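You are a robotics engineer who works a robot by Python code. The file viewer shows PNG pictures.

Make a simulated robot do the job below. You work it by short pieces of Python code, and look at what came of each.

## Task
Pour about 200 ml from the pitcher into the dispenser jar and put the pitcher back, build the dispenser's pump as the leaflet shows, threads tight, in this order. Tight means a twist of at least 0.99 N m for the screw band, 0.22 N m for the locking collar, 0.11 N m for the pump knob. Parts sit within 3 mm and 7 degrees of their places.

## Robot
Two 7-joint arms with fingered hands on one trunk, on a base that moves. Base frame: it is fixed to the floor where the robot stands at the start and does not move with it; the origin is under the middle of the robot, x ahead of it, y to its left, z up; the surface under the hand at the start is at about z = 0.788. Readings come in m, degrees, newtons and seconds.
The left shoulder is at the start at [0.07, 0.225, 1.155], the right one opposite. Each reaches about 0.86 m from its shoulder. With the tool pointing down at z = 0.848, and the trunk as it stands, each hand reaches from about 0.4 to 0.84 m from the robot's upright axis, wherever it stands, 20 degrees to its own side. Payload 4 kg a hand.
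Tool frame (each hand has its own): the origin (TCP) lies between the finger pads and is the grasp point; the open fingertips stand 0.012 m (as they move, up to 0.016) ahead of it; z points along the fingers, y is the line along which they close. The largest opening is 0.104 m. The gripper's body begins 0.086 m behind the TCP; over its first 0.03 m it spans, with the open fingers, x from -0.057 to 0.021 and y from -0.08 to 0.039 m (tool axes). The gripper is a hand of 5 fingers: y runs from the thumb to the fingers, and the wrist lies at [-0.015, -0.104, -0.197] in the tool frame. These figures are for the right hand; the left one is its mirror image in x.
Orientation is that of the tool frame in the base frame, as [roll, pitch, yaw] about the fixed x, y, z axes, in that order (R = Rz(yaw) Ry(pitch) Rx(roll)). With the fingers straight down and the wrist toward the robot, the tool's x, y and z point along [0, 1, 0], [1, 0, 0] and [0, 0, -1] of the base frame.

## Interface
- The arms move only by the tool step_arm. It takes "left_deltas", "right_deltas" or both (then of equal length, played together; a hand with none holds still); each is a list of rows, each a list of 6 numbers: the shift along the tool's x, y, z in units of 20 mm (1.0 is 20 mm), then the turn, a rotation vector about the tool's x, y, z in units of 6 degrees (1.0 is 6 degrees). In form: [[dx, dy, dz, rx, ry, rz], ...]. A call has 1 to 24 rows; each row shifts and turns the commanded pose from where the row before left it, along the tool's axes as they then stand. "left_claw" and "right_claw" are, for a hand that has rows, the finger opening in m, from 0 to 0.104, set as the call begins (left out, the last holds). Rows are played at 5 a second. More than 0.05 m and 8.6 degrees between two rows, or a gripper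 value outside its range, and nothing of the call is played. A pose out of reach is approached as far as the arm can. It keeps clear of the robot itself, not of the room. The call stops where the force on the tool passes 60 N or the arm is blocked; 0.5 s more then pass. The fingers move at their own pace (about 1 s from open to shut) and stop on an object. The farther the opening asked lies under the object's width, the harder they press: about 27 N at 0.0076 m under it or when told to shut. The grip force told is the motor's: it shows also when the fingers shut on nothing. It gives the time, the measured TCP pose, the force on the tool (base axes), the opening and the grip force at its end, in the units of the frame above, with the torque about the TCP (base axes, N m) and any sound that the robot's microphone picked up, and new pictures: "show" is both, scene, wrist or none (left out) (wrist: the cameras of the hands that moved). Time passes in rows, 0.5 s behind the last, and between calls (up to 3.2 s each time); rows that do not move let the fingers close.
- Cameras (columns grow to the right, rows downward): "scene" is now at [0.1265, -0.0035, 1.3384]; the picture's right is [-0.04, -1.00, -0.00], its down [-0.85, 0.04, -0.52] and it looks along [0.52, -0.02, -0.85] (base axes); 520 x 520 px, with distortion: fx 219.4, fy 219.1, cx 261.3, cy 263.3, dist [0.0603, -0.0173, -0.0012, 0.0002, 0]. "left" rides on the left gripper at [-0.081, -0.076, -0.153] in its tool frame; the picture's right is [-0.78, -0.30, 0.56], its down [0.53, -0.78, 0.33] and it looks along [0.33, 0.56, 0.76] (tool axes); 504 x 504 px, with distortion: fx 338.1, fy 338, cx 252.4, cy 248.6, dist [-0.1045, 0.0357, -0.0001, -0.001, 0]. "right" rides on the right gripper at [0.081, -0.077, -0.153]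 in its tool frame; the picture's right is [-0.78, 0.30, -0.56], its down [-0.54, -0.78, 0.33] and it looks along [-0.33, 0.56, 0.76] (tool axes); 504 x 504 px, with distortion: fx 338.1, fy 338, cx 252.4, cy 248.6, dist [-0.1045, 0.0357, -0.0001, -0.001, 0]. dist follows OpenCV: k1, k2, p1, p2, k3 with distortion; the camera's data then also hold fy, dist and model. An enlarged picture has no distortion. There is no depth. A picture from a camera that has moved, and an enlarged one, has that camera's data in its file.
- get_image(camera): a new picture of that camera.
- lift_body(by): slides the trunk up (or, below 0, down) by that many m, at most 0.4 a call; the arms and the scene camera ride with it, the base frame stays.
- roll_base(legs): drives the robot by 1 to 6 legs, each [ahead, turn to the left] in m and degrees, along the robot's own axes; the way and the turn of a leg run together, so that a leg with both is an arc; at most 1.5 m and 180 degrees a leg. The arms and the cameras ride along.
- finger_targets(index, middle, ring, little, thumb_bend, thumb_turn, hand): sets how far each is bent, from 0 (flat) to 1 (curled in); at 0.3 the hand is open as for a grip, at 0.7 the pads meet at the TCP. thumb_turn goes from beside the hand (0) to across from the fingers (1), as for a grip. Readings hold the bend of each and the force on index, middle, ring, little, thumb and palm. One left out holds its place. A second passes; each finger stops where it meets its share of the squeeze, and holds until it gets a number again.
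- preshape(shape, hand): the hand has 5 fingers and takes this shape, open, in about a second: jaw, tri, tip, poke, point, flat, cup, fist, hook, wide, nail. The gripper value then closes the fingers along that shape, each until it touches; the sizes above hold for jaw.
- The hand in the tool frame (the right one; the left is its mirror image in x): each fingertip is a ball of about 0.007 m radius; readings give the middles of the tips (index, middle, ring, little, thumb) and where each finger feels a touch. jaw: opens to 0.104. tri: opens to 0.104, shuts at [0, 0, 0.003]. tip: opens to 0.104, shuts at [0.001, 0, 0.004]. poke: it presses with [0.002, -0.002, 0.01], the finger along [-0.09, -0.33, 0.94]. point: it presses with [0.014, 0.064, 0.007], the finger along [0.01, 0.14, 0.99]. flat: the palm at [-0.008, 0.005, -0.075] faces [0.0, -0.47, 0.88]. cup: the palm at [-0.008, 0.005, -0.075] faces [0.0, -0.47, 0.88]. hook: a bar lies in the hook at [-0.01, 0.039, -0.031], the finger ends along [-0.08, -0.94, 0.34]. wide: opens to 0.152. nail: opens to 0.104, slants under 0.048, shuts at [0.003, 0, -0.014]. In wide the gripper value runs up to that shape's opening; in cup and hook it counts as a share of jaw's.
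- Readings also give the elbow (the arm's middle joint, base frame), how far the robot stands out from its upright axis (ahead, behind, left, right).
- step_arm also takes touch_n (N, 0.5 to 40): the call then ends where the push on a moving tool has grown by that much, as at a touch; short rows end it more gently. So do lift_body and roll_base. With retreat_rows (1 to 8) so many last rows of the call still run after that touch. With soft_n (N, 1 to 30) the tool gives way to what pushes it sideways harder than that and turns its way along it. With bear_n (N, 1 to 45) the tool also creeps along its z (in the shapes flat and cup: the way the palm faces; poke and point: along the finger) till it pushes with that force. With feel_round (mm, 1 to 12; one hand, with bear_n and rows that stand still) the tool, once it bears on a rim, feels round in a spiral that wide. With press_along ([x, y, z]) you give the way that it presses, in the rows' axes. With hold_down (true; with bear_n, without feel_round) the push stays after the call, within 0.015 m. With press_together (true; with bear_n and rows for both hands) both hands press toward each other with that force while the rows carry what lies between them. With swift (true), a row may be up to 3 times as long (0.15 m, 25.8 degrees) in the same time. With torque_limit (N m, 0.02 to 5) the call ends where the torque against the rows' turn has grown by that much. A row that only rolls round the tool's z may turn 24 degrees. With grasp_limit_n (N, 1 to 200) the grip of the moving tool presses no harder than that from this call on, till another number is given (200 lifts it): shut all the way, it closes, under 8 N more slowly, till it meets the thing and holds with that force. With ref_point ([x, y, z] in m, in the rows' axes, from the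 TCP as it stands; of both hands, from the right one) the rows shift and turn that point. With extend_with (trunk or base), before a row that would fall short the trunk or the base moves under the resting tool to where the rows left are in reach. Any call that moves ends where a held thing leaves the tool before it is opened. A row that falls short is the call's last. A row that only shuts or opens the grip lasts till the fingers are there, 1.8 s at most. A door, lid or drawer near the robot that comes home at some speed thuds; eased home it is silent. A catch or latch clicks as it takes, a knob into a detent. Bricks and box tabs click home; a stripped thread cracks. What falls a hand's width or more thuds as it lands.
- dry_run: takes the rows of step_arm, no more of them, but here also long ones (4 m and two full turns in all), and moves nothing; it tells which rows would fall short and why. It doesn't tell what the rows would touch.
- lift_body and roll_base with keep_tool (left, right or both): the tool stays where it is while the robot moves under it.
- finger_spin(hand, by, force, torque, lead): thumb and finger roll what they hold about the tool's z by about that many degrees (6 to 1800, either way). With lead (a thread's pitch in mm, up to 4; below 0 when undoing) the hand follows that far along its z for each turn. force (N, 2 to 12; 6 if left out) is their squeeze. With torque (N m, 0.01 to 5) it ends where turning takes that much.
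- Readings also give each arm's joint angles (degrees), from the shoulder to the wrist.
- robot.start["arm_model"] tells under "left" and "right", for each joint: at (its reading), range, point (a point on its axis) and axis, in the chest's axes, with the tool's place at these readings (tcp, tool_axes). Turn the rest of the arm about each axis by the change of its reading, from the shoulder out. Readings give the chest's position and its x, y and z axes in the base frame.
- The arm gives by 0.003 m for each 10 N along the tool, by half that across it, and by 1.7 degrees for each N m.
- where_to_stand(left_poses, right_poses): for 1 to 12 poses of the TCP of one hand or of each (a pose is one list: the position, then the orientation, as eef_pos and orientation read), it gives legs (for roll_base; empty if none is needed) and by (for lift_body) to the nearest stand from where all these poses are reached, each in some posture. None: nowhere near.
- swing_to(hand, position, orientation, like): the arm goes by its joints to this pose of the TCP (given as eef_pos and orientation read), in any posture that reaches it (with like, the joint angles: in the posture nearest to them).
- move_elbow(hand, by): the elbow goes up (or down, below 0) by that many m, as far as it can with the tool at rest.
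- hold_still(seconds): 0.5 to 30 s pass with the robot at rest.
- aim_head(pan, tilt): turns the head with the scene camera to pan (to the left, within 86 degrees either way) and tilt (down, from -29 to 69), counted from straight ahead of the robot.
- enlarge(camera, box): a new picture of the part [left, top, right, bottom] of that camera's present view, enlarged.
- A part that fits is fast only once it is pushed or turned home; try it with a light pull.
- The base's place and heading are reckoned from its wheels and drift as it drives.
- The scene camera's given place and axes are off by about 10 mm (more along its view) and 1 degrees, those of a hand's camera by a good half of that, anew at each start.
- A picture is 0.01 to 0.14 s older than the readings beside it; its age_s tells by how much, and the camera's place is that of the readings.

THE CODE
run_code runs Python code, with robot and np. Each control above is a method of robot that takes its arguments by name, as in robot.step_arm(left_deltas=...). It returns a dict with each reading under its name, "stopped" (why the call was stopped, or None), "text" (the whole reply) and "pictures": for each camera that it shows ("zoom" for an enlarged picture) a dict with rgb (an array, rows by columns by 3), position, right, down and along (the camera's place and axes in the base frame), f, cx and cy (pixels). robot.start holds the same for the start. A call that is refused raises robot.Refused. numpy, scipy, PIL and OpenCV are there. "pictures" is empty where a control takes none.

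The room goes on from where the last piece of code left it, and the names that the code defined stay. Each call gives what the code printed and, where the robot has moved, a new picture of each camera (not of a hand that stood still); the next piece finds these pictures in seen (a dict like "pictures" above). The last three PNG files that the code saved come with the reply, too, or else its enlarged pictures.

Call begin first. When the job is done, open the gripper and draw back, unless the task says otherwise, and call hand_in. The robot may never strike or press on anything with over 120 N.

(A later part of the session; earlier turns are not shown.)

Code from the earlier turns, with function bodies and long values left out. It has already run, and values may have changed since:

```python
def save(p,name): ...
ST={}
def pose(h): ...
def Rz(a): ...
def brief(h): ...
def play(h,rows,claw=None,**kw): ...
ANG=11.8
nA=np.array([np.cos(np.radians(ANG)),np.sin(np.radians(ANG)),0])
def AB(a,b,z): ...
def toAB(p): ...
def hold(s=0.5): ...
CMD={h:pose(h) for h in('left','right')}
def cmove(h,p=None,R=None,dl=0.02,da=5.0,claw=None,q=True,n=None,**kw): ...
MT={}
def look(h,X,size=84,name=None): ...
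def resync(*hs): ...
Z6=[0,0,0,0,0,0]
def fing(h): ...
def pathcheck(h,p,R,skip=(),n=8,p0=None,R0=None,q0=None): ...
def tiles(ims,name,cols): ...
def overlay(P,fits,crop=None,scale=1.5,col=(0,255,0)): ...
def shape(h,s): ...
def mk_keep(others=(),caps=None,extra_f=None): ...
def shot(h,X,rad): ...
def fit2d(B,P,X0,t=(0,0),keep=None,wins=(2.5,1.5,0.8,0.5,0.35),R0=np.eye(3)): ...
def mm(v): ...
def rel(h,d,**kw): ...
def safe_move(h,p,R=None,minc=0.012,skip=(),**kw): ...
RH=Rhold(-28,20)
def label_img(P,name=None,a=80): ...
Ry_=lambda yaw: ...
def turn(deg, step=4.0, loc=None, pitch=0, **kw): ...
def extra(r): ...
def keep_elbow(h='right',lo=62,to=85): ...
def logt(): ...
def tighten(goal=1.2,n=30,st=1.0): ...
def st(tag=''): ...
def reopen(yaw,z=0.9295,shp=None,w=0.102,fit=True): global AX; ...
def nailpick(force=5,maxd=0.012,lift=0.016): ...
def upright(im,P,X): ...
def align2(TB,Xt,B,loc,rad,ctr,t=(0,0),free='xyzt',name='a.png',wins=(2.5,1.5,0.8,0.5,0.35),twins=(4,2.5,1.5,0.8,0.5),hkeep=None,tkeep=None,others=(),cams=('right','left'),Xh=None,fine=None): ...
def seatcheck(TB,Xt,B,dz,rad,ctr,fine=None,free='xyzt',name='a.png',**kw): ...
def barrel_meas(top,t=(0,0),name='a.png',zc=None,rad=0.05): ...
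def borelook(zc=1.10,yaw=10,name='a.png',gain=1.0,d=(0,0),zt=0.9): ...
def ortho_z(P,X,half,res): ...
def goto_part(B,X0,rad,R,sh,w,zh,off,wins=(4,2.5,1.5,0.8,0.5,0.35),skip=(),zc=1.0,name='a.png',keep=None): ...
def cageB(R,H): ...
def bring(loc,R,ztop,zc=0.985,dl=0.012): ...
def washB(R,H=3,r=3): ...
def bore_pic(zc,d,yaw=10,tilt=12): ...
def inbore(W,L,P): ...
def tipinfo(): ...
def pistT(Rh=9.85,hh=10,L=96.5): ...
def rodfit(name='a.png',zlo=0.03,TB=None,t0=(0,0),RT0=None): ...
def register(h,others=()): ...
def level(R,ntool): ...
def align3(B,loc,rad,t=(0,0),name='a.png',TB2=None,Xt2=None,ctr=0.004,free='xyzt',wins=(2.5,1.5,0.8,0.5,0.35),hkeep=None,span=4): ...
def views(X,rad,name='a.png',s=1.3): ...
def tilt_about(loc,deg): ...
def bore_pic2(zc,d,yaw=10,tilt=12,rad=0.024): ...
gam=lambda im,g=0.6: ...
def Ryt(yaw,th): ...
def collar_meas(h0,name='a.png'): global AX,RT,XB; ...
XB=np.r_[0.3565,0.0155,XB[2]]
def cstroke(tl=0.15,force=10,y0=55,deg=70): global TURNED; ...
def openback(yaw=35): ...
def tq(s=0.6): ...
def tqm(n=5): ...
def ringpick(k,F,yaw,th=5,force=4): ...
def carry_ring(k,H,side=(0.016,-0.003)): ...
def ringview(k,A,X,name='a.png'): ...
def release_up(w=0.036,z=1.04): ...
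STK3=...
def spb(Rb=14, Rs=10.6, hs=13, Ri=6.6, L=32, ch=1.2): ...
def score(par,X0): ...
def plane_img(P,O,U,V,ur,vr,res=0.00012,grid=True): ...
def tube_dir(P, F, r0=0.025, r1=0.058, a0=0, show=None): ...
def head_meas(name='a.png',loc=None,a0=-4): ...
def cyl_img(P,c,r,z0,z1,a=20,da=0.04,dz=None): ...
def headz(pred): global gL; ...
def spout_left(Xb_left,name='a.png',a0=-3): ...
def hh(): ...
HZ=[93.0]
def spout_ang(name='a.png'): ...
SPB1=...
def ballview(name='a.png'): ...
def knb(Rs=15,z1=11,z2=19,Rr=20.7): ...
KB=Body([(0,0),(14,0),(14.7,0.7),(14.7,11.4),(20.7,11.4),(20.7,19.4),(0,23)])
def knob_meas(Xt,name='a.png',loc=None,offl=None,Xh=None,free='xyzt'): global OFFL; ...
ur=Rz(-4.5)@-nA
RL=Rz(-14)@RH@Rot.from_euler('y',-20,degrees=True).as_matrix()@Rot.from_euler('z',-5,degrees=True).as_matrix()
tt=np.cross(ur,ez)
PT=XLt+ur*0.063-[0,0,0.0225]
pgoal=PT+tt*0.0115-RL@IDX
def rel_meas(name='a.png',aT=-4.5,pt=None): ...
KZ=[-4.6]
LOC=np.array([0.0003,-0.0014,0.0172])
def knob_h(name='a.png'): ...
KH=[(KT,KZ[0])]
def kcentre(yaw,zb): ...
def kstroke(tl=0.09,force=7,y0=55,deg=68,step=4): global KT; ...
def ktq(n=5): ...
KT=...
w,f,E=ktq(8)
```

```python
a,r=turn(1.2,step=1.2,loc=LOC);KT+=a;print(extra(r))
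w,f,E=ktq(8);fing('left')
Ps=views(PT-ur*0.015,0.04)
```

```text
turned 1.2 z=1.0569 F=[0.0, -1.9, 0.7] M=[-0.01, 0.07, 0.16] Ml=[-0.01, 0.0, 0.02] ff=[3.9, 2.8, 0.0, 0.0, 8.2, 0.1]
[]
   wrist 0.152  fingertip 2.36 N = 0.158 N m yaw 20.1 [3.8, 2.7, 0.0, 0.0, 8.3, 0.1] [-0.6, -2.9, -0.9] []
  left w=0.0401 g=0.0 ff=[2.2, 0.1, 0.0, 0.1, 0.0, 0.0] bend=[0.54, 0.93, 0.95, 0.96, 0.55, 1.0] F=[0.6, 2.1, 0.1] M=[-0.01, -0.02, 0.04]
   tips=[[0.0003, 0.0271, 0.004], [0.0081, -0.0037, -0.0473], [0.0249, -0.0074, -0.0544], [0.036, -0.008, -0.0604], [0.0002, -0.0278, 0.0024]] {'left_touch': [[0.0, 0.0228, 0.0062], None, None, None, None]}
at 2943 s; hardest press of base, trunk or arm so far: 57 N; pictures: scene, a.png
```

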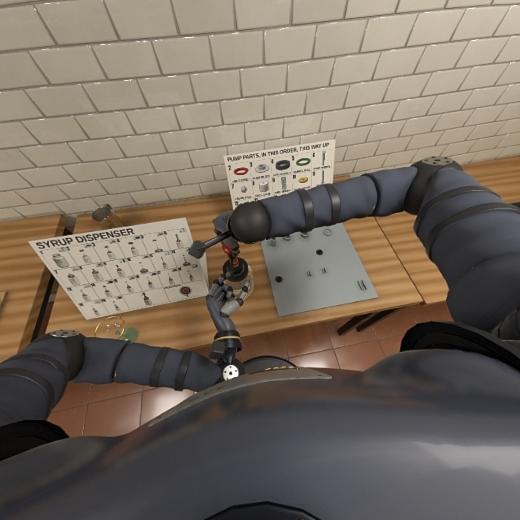

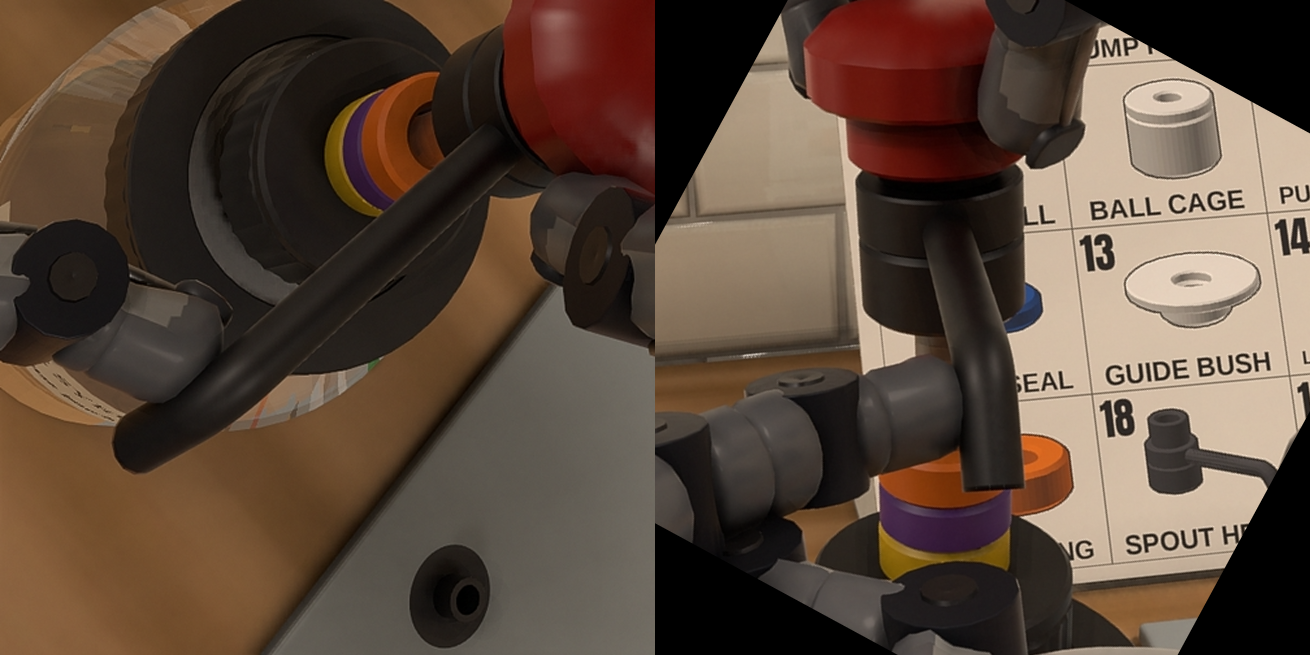

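```python
resync('left')
r=rel('left',tt*0.004,dl=0.001);r=rel('left',tt*0.008,dl=0.003);fing('left');hold();print(ST['right_wrist_force'],ST['right_moment'])
r=rel('left',ur*0.012,dl=0.004,touch_n=4)
pl=CMD['left'][0]
r=cmove('left',np.r_[pl[:2],0.962],RL,dl=0.006,touch_n=5);print(extra(r))
r=cmove('left',np.array([0.275,0.022,0.957]),RH,dl=0.005,da=2,touch_n=6);print(extra(r));brief('left')
play('right',[Z6]*4,claw=0.058);resync('right');hold();fing('right')
Ps=views(XB+[0,0,0.08],0.085)
```

```text
left w=0.0381 g=0.0 ff=[0.0, 0.0, 0.1, 0.0, 0.1, 0.0] bend=[0.55, 0.93, 0.95, 0.96, 0.55, 1.0] F=[0.2, -0.4, 0.3] M=[0.01, 0.01, 0.0]
   tips=[[-0.0009, 0.0252, 0.004], [0.0081, -0.0037, -0.0473], [0.0249, -0.0074, -0.0544], [0.036, -0.008, -0.0604], [0.0002, -0.0278, 0.0024]] {}
[-0.6, -0.2, 1.1] [-0.01, 0.0, 0.0]
[]
[]
left: t=2953.8 p=[0.2771 0.0217 0.9584] o=[179.9, 70.1, 163.7] F=[-0.6, 0.0, -0.3] M=[0.01, -0.01, -0.02] w=0.0396 g=0.0 ff=[0.1, 0.0, 0.0, 0.1, 0.0, 0.0] q=[30.7, 19.7, -109.6, 104.8, -44.6, -109.7, -172.0] el=[0.0676, 0.2737, 1.0981]
  right w=0.0575 g=0.0 ff=[0.0, 0.1, 0.0, 0.0, 0.1, 0.0] bend=[0.48, 0.48, 0.95, 0.96, 0.48, 1.0] F=[-0.1, 0.9, -0.4] M=[-0.01, -0.05, 0.0]
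   tips=[[0.0083, 0.0368, 0.0039], [-0.0089, 0.0362, 0.0036], [-0.0254, -0.0072, -0.0556], [-0.0359, -0.0085, -0.0624], [0.0002, -0.0377, 0.0033]] {}
at 2956 s; hardest press of base, trunk or arm so far: 57 N; pictures: scene, right, left, a.png
```

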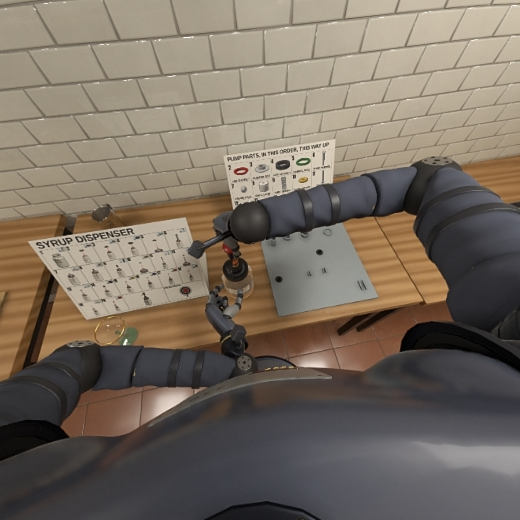

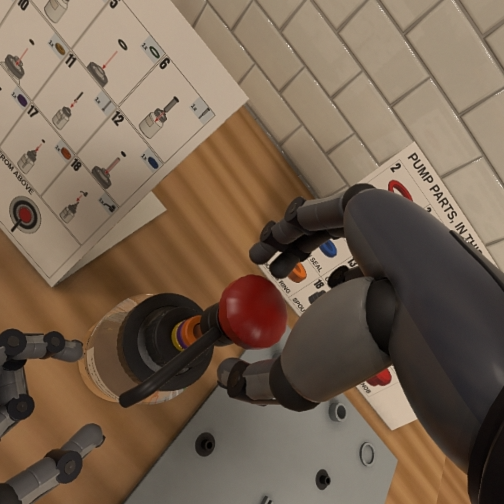

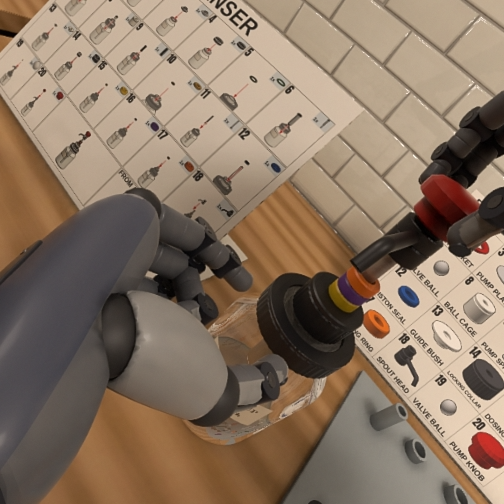

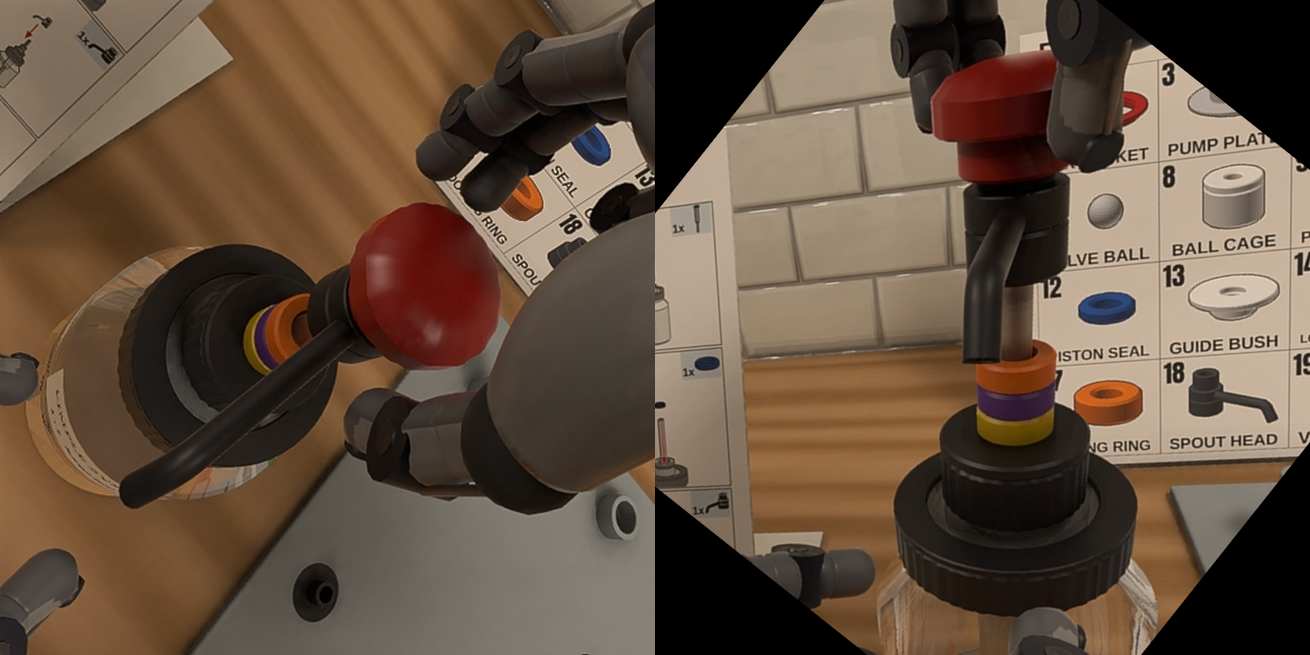

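```python
rel('right',[0,0,0.04],dl=0.006,touch_n=3)
shape('left','wide');play('left',[Z6]*2,claw=0.13)
resync('left');r=cmove('left',np.array([0.292,0.018,0.957]),RH,dl=0.006,touch_n=6);print(extra(r));hold()
HZ[0]=88.0
def final_meas():
    hold();Hh=align2(STK3,XB,SPB1,None,0.08,ctr=0.075,name=None,Xh=XB+[0,0,0.0878],others=[dict(B=KB,X=XB+[0,0,0.115],R=np.eye(3))])
    K=align2(STK3,XB,KB,None,0.085,ctr=0.078,name=None,Xh=XB+[0,0,0.1148]);Qs=K['Qs']
    print('knob-head',mm(K['d']-Hh['d']))
    tiles([overlay(Qs[0],[K,Hh,K['T']],scale=1.5),upright(overlay(Qs[1],[K,Hh,K['T']],scale=1.5),Qs[1],XB)],'a.png',2)
    Pl=shot('left',XB+[0,0,0.105],0.03);g=fit2d(SPB1,Pl,XB+[-0.002,-0.0015,0.088],wins=(3,2,1,0.6,0.35),keep=mk_keep([dict(B=KB,X=XB+[-0.002,-0.0015,0.115],R=np.eye(3))]))
    return Hh,K,spout_left(g['X'],'b.png')
Hh,K,aS=final_meas()
r=cmove('left',np.array([0.306,0.027,0.917]),RH,dl=0.006,touch_n=6);print(extra(r));hold()
g=register('left');JAR=g['X'].copy();print(JAR,toAB(JAR))
P=look('left',np.r_[JAR[:2],0.855],230);label_img(P,'c.png')
```

```text
[]
  target [0.359  0.0141 0.9289] L-R [-0.11 -2.44 -2.39] fine [] err [(0.32, 0.79), (0.26, 0.83)] 
  held-target mm [-0.02 -0.41 88.07] tilt [-1.3  1.2] res [0.15 0.15] err 0.26 frac 0.69 loc [ 0.5  -4.03 80.91]
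  target [0.3589 0.0141 0.9291] L-R [ 0.07 -2.52 -2.69] fine [] err [(0.36, 0.73), (0.26, 0.81)] 
  held-target mm [  1.85   0.17 111.61] tilt [ 0.2 -0.3] res [0.38 0.38] err 0.22 frac 0.60 loc [ 0.07 -1.72 57.27]
knob-head [ 1.87  0.57 23.55]
  tip angle -9.6
[]
[0.3585 0.0114 0.9261] [ 0.3532 -0.0621  0.9261]
at 2967 s; hardest press of base, trunk or arm so far: 57 N; pictures: scene, right, left, a.png, b.png, c.png
```

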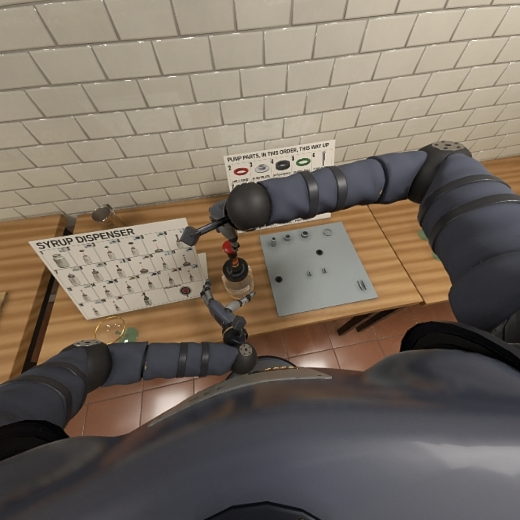

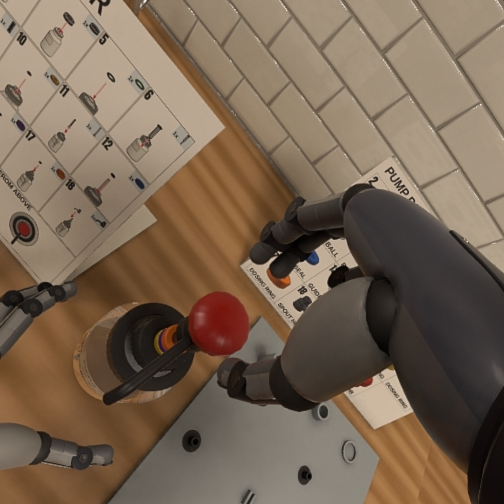

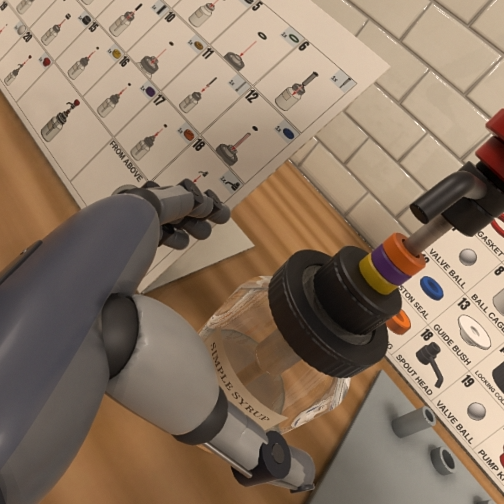

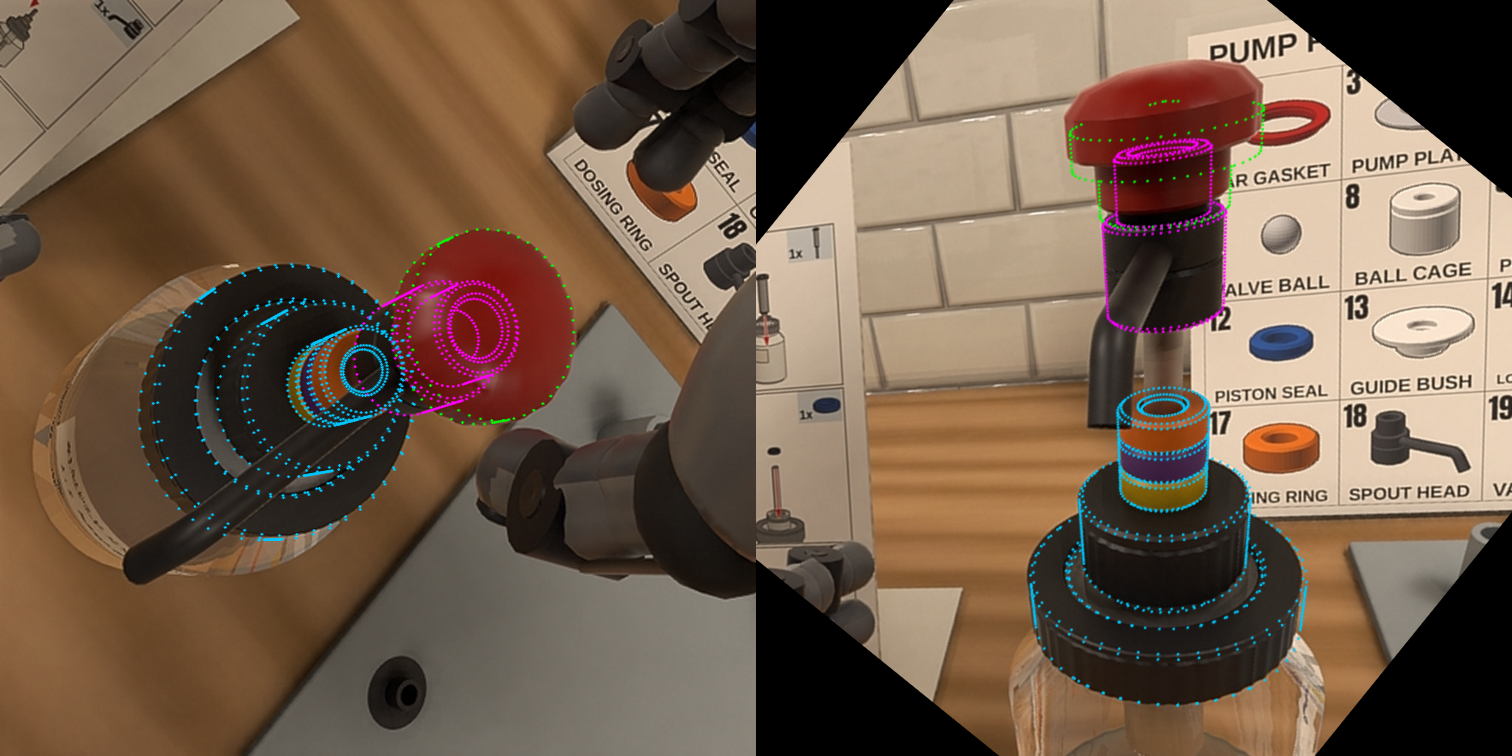

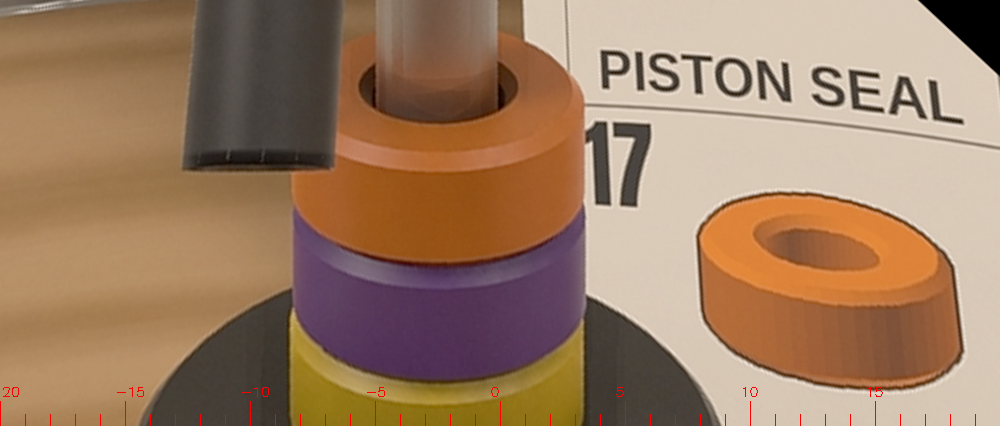

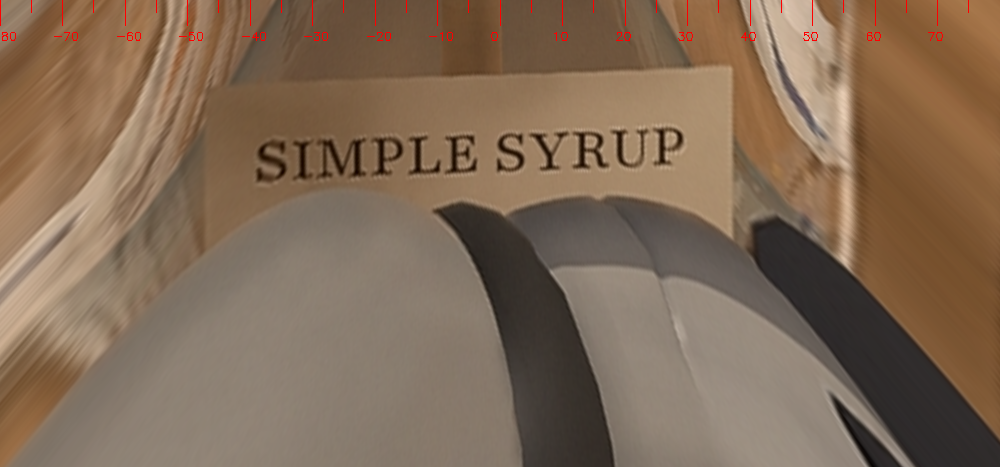

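```python
def lab_pt(x,y,c,a=80):
    an=np.radians(ANG+180-a+x*0.16);return np.array([c[0]+0.0521*np.cos(an),c[1]+0.0521*np.sin(an),0.89-y*0.00015])
def chord(P,pts,c):
    Q=[lab_pt(x,y,c) for x,y in pts];z=np.mean([q[2] for q in Q]);C=P['position']
    W=[C+(q-C)*(z-C[2])/(q[2]-C[2]) for q in Q];d=W[1]-W[0];n=np.array([d[1],-d[0]])
    ang=(np.degrees(np.arctan2(n[1],n[0]))-ANG-180+180)%360-180;print('label normal %.1f'%ang,'chord %.1f mm'%(np.linalg.norm(d)*1e3),'z %.4f'%z);return ang
chord(P,[(205,87),(733,65)],JAR)
# second look with the right camera from the front
print(pose('right')[0]);
Rv=Ryt(50,-22);pv=XB+[0.0,-0.0,0.175];print(pathcheck('right',pv,Ry_(50)))
safe_move('right',np.r_[XB[:2]+[-0.01,0],1.105],Ry_(50),minc=0.005,dl=0.01,da=4);keep_elbow();hold()
g=register('right',[dict(B=KB,X=XB+[0,0,0.115],R=np.eye(3))]);print(g['X'],g['frac'])
JR=g['X']-(g['X']-pose('right')[0]-pose('right')[1]@MT['right'][0])*0
JAR_L=JAR.copy();JAR=np.r_[XB[:2],XB[2]]
P2=look('right',np.r_[JAR[:2]-0.04*nA[:2],0.865],130);label_img(P2,'c.png');save(P2,'b.png')
```

```text
label normal -2.6 chord 70.1 mm z 0.8786
[0.3613 0.016  1.0978]
((np.float64(0.049), 'rod'), np.float64(0.0), array([ 83.,  34., -97., 118.,  53., -53.,  45.]))
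[0.3598 0.0138 0.925 ] 0.6034836065573771
at 2969 s; hardest press of base, trunk or arm so far: 57 N; pictures: scene, right, c.png, b.png
```

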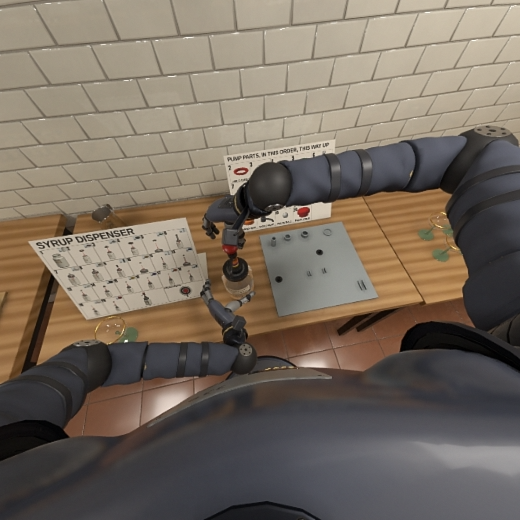

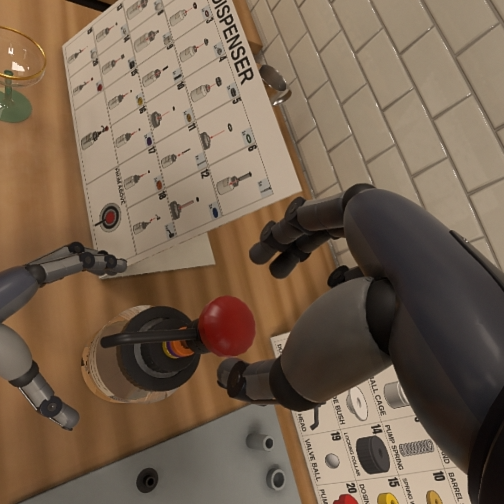

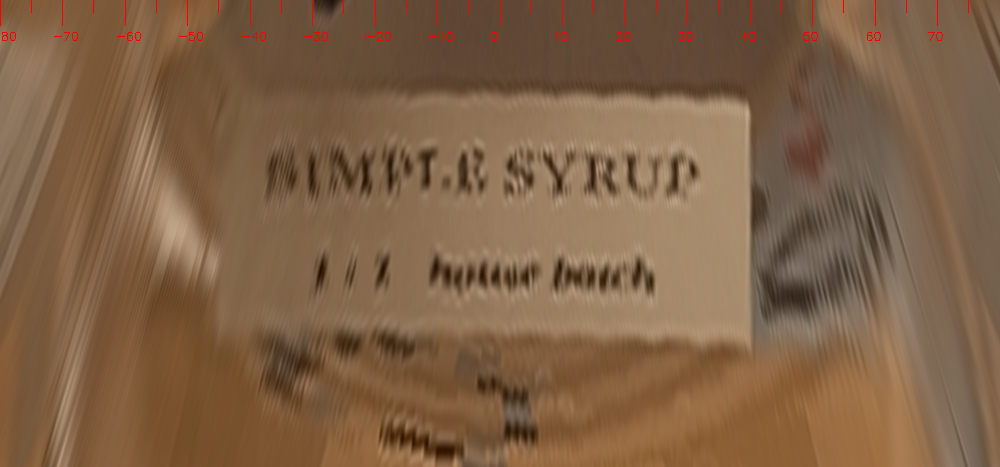

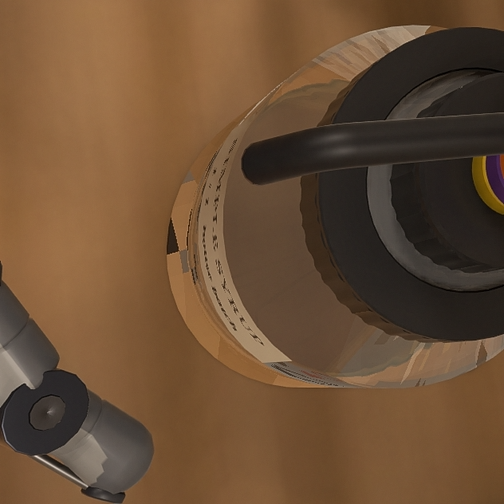

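```python
resync('left')
r=cmove('left',np.array([0.268,0.035,0.957]),RH,dl=0.008,touch_n=6);print(extra(r))
shape('left','tip');play('left',[Z6]*3,claw=0.04)
pre2=pgoal+tt*0.020+ur*0.012-[0,0,0.001]
r=cmove('left',np.r_[pre2[:2],0.965],RL,dl=0.005,da=2,touch_n=6);print(extra(r))
r=cmove('left',pre2,RL,dl=0.005,touch_n=4);print(extra(r))
rel('left',-ur*0.009,dl=0.003,touch_n=3)
KZ[0]=-10.4
G,I=rel_meas(aT=-9.6)
```

```text
[]
[]
[]
head R [0.3597 0.0132 1.0529] L [0.3598 0.0126 1.0513] [0.72, 0.69] index [0.2916 0.0365 1.0278]
index rel head (left cam) r,t,z [ 67.23  26.51 -23.5 ]
at 2982 s; hardest press of base, trunk or arm so far: 57 N; pictures: scene, left, a.png
```

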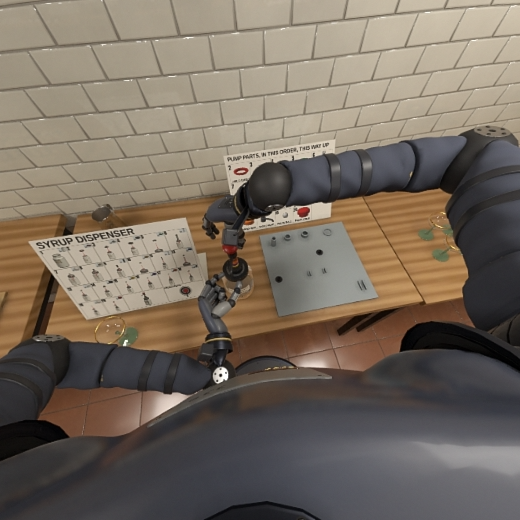

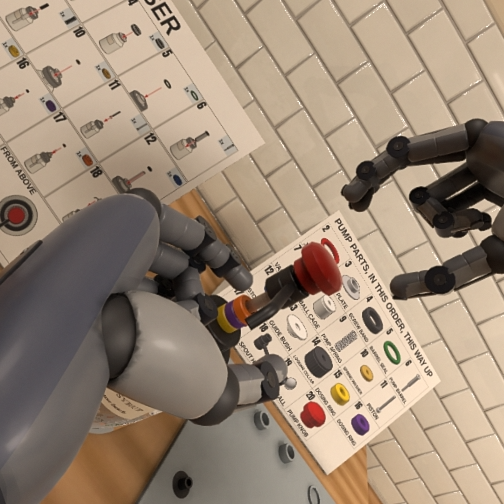

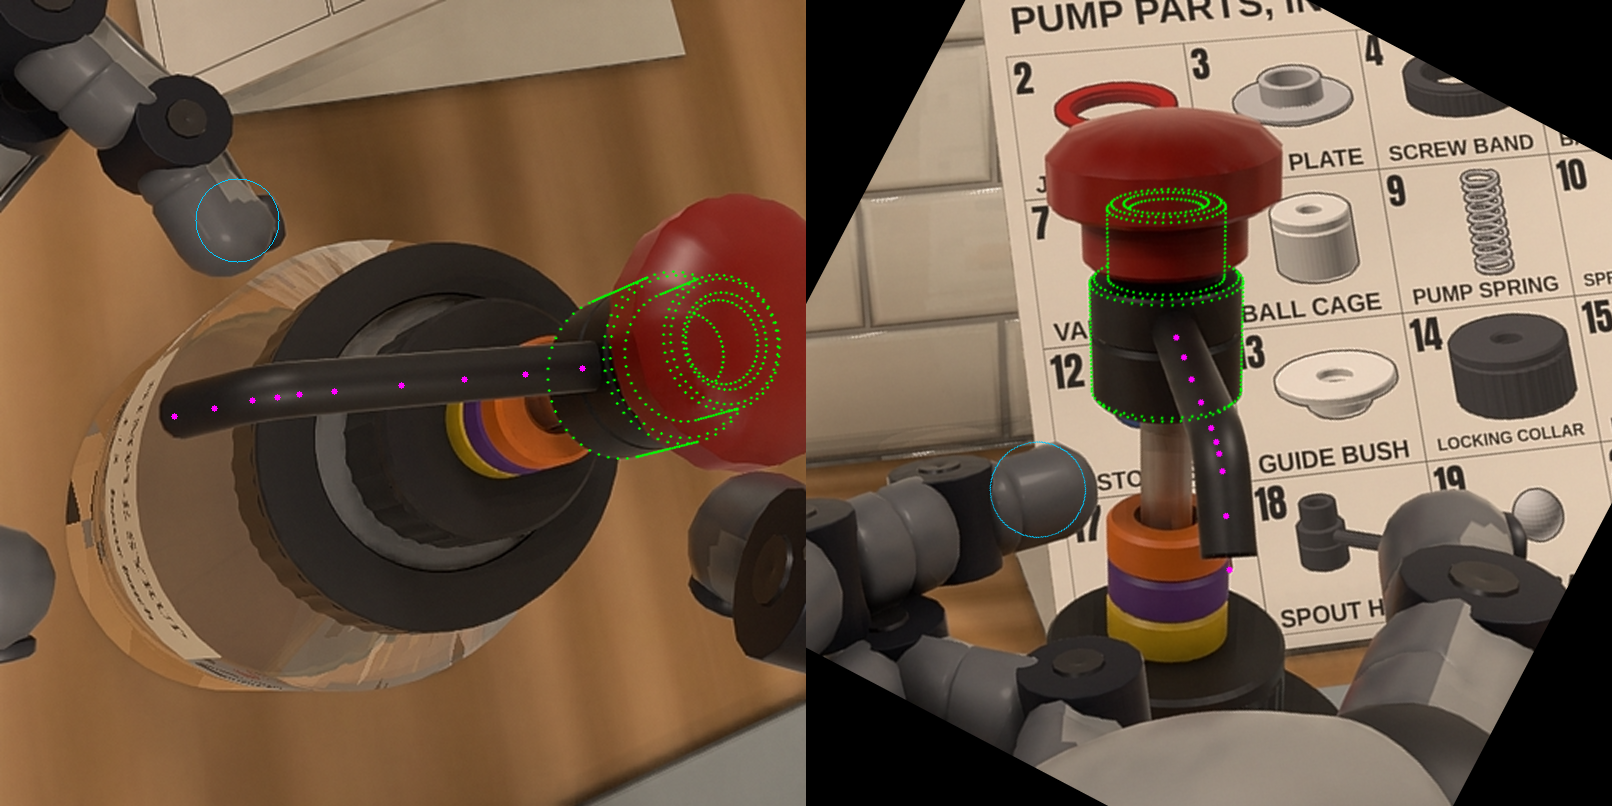

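```python
r=rel('left',-tt*0.012,dl=0.002,touch_n=3);print(extra(r))
r=rel('left',-tt*0.009,dl=0.0007,touch_n=3);print(extra(r));fing('left')
G,I=rel_meas(aT=-4)
top=dict(X=G[0]['X'],R=np.eye(3));Pw=shot('right',top['X']-0.035*nA-[0,0,0.02],0.05);aT=tube_dir(Pw,top,a0=-4,r0=0.03,show='b.png')
```

```text
[]
[]
  left w=0.0404 g=0.2 ff=[0.0, 0.1, 0.1, 0.0, 0.1, 0.1] bend=[0.54, 0.93, 0.95, 0.96, 0.55, 1.0] F=[-0.4, 0.1, -0.2] M=[-0.03, -0.04, -0.02]
   tips=[[0.0003, 0.028, 0.0042], [0.0094, -0.0047, -0.0466], [0.0249, -0.0074, -0.0549], [0.0371, -0.0082, -0.0609], [-0.0002, -0.0277, 0.0026]] {}
head R [0.3594 0.0129 1.0527] L [0.3594 0.0116 1.0498] [0.7, 0.67] index [0.2914 0.0166 1.0281]
index rel head (left cam) r,t,z [ 66.67  14.24 -21.69]
  tube -14.9 slope 3.6 spread 6.85 width 86.0
at 2988 s; hardest press of base, trunk or arm so far: 57 N; pictures: scene, left, a.png, b.png
```

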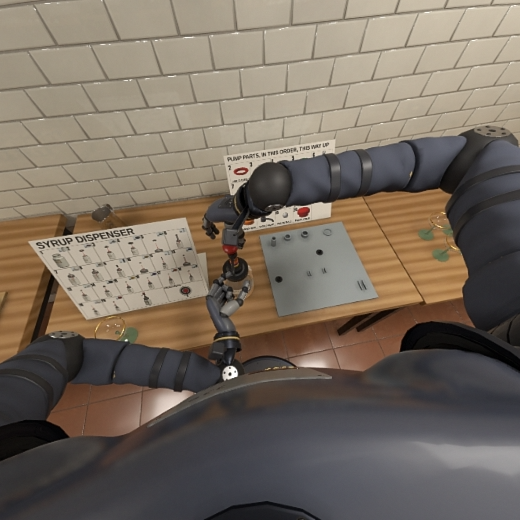

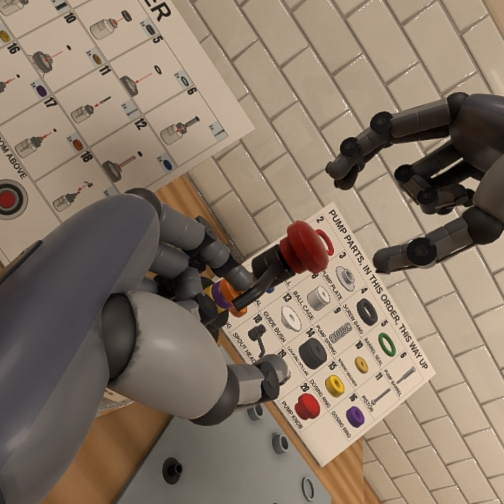

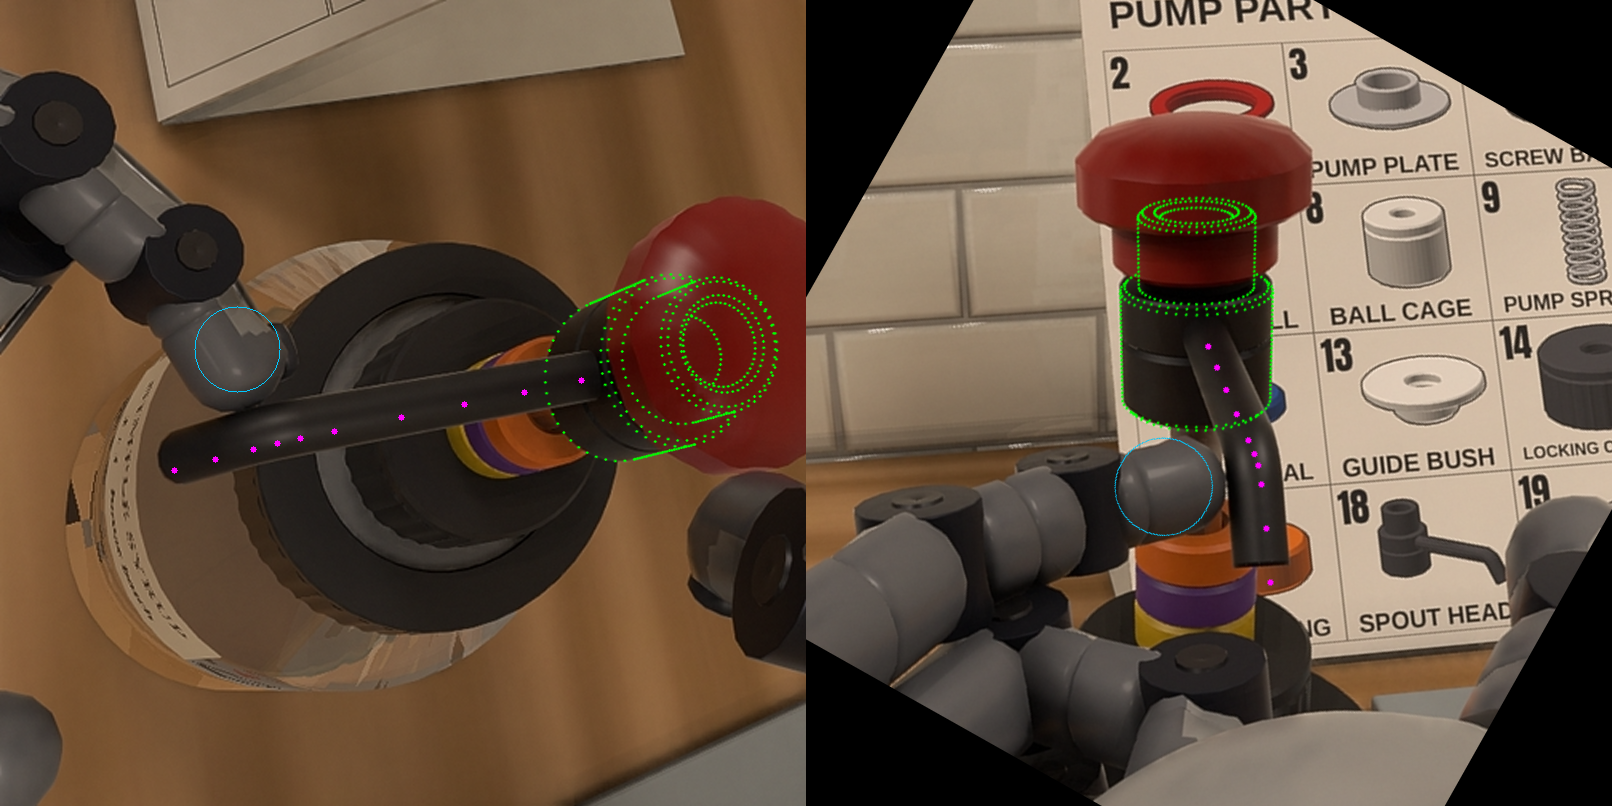

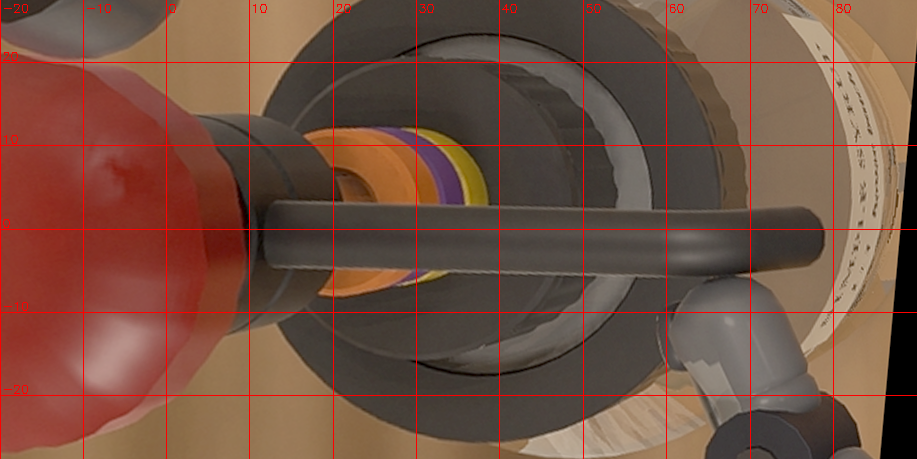

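```python
r=rel('left',-tt*0.0035,dl=0.0007,touch_n=3);print(extra(r))
r=rel('left',tt*0.010,dl=0.003);hold()
G,I=rel_meas(aT=-2.5)
top=dict(X=G[0]['X'],R=np.eye(3));Pw=shot('right',top['X']-0.035*nA-[0,0,0.02],0.05);aT=tube_dir(Pw,top,a0=-2.5,r0=0.03,show='b.png')
```

```text
[]
head R [0.3591 0.0128 1.0525] L [0.3595 0.012  1.05  ] [0.67, 0.67] index [0.292  0.0225 1.0284]
index rel head (left cam) r,t,z [ 64.84  21.26 -21.57]
  tube -11.6 slope 8.8 spread 7.69 width 88.0
at 2992 s; hardest press of base, trunk or arm so far: 57 N; pictures: scene, left, a.png, b.png
```

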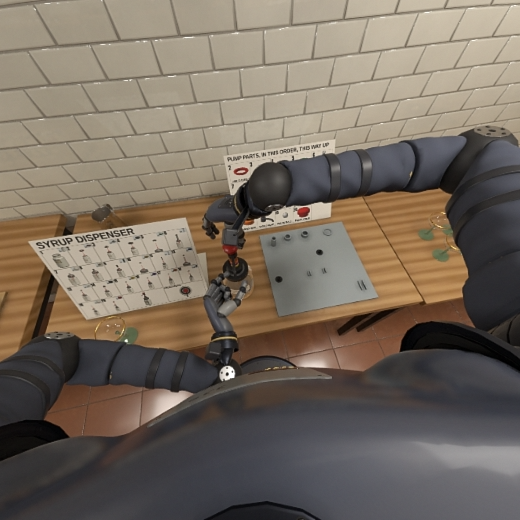

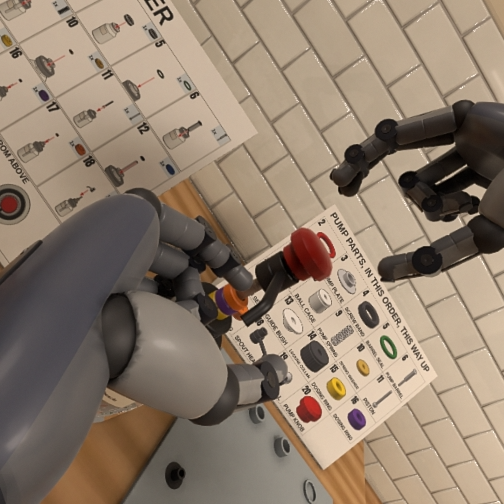

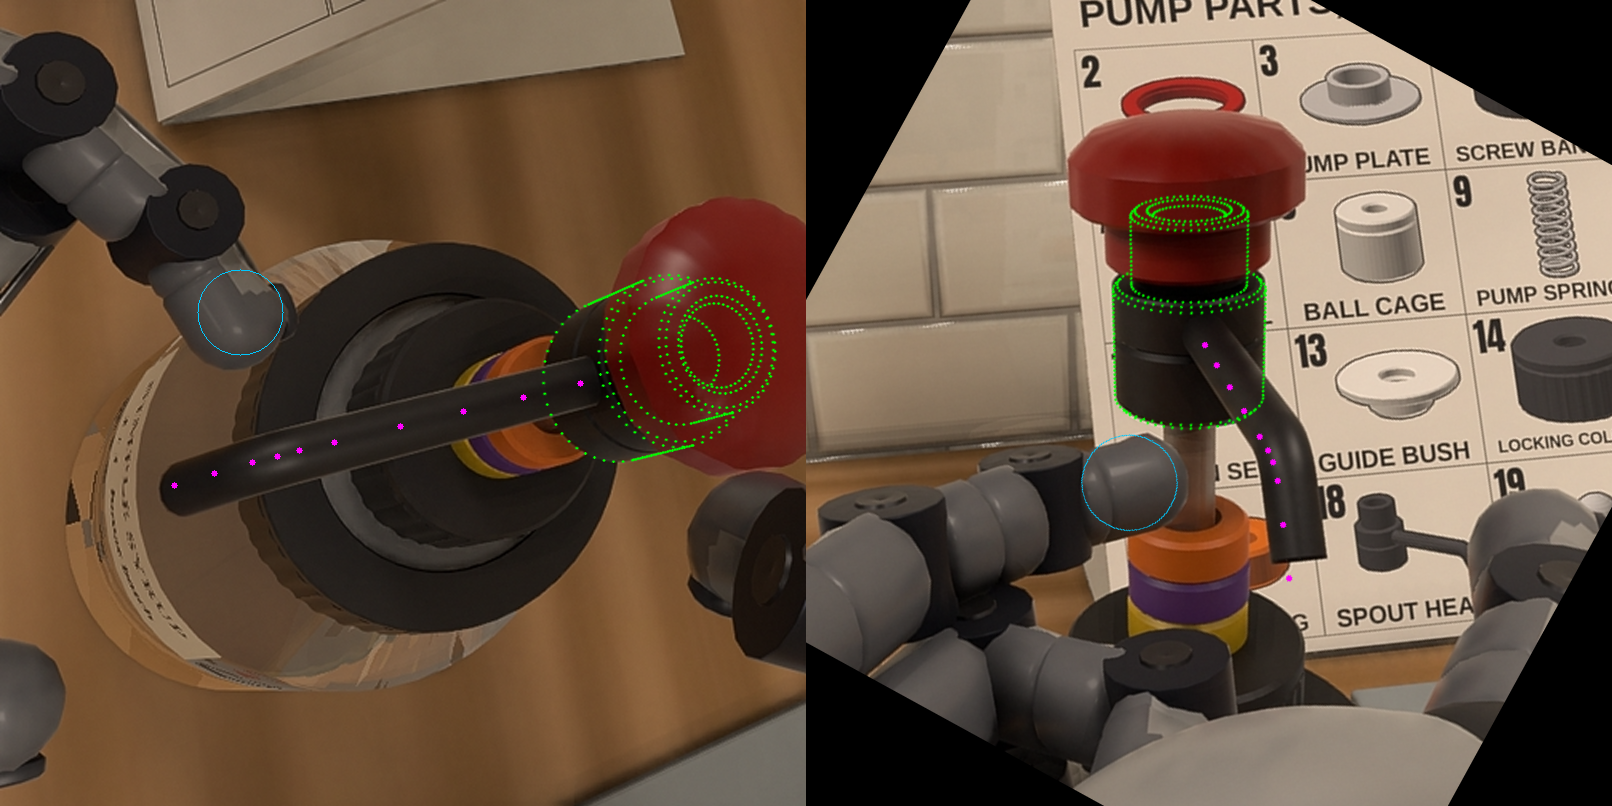

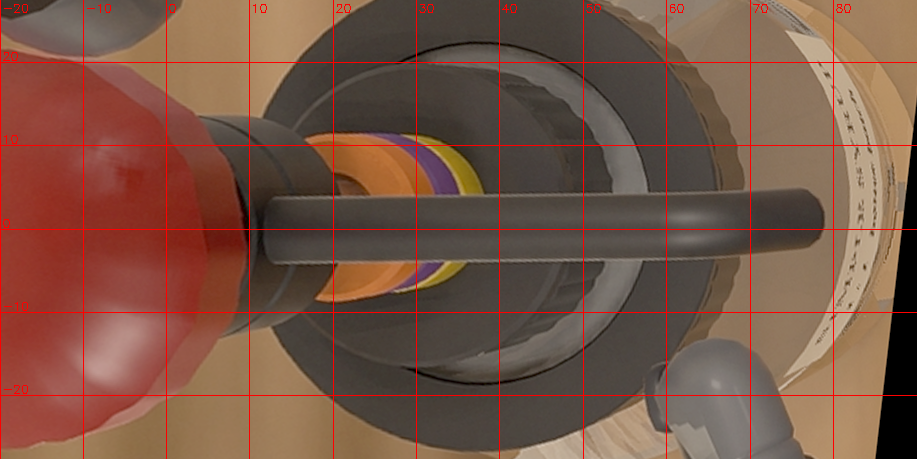

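```python
r=rel('left',tt*0.006+ur*0.012,dl=0.004,touch_n=4);print(extra(r))
pl=CMD['left'][0]
r=cmove('left',np.r_[pl[:2],0.962],RL,dl=0.006,touch_n=5);print(extra(r))
r=cmove('left',np.array([0.272,0.032,0.957]),RH,dl=0.005,da=2,touch_n=6);print(extra(r))
shape('left','wide');play('left',[Z6]*2,claw=0.13);resync('left')
r=cmove('left',np.array([0.288,0.020,0.957]),RH,dl=0.006,touch_n=6);hold()
Pl=shot('left',XB+[0,0,0.105],0.03);g=fit2d(SPB1,Pl,XB+[-0.001,-0.002,0.088],wins=(3,2,1,0.6,0.35),keep=mk_keep([dict(B=KB,X=XB+[-0.001,-0.002,0.115],R=np.eye(3))]))
spout_left(g['X'],'b.png')
Ps=views(XB+[0,0,0.07],0.095,s=1.6)
for tgt,hd in((AB(0.23,0.10,0.97),-10),(AB(0.22,0.13,0.97),-15),(AB(0.24,0.15,1.0),-20)):
    print(pathcheck('left',tgt,Rz(hd)@RH))
```

```text
[]
[]
[]
  tip angle -1.7
((np.float64(0.02), 'tube2'), np.float64(0.0), array([  37.,   47., -125.,  120.,  -57., -100., -161.]))
((np.float64(0.021), 'tube2'), np.float64(0.0), array([  40.,   54., -131.,  120.,  -63.,  -94., -156.]))
((np.float64(0.018), 'tube2'), np.float64(0.0), array([  49.,   64., -134.,  125.,  -66.,  -82., -155.]))
at 3003 s; hardest press of base, trunk or arm so far: 57 N; pictures: scene, left, b.png, a.png
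```

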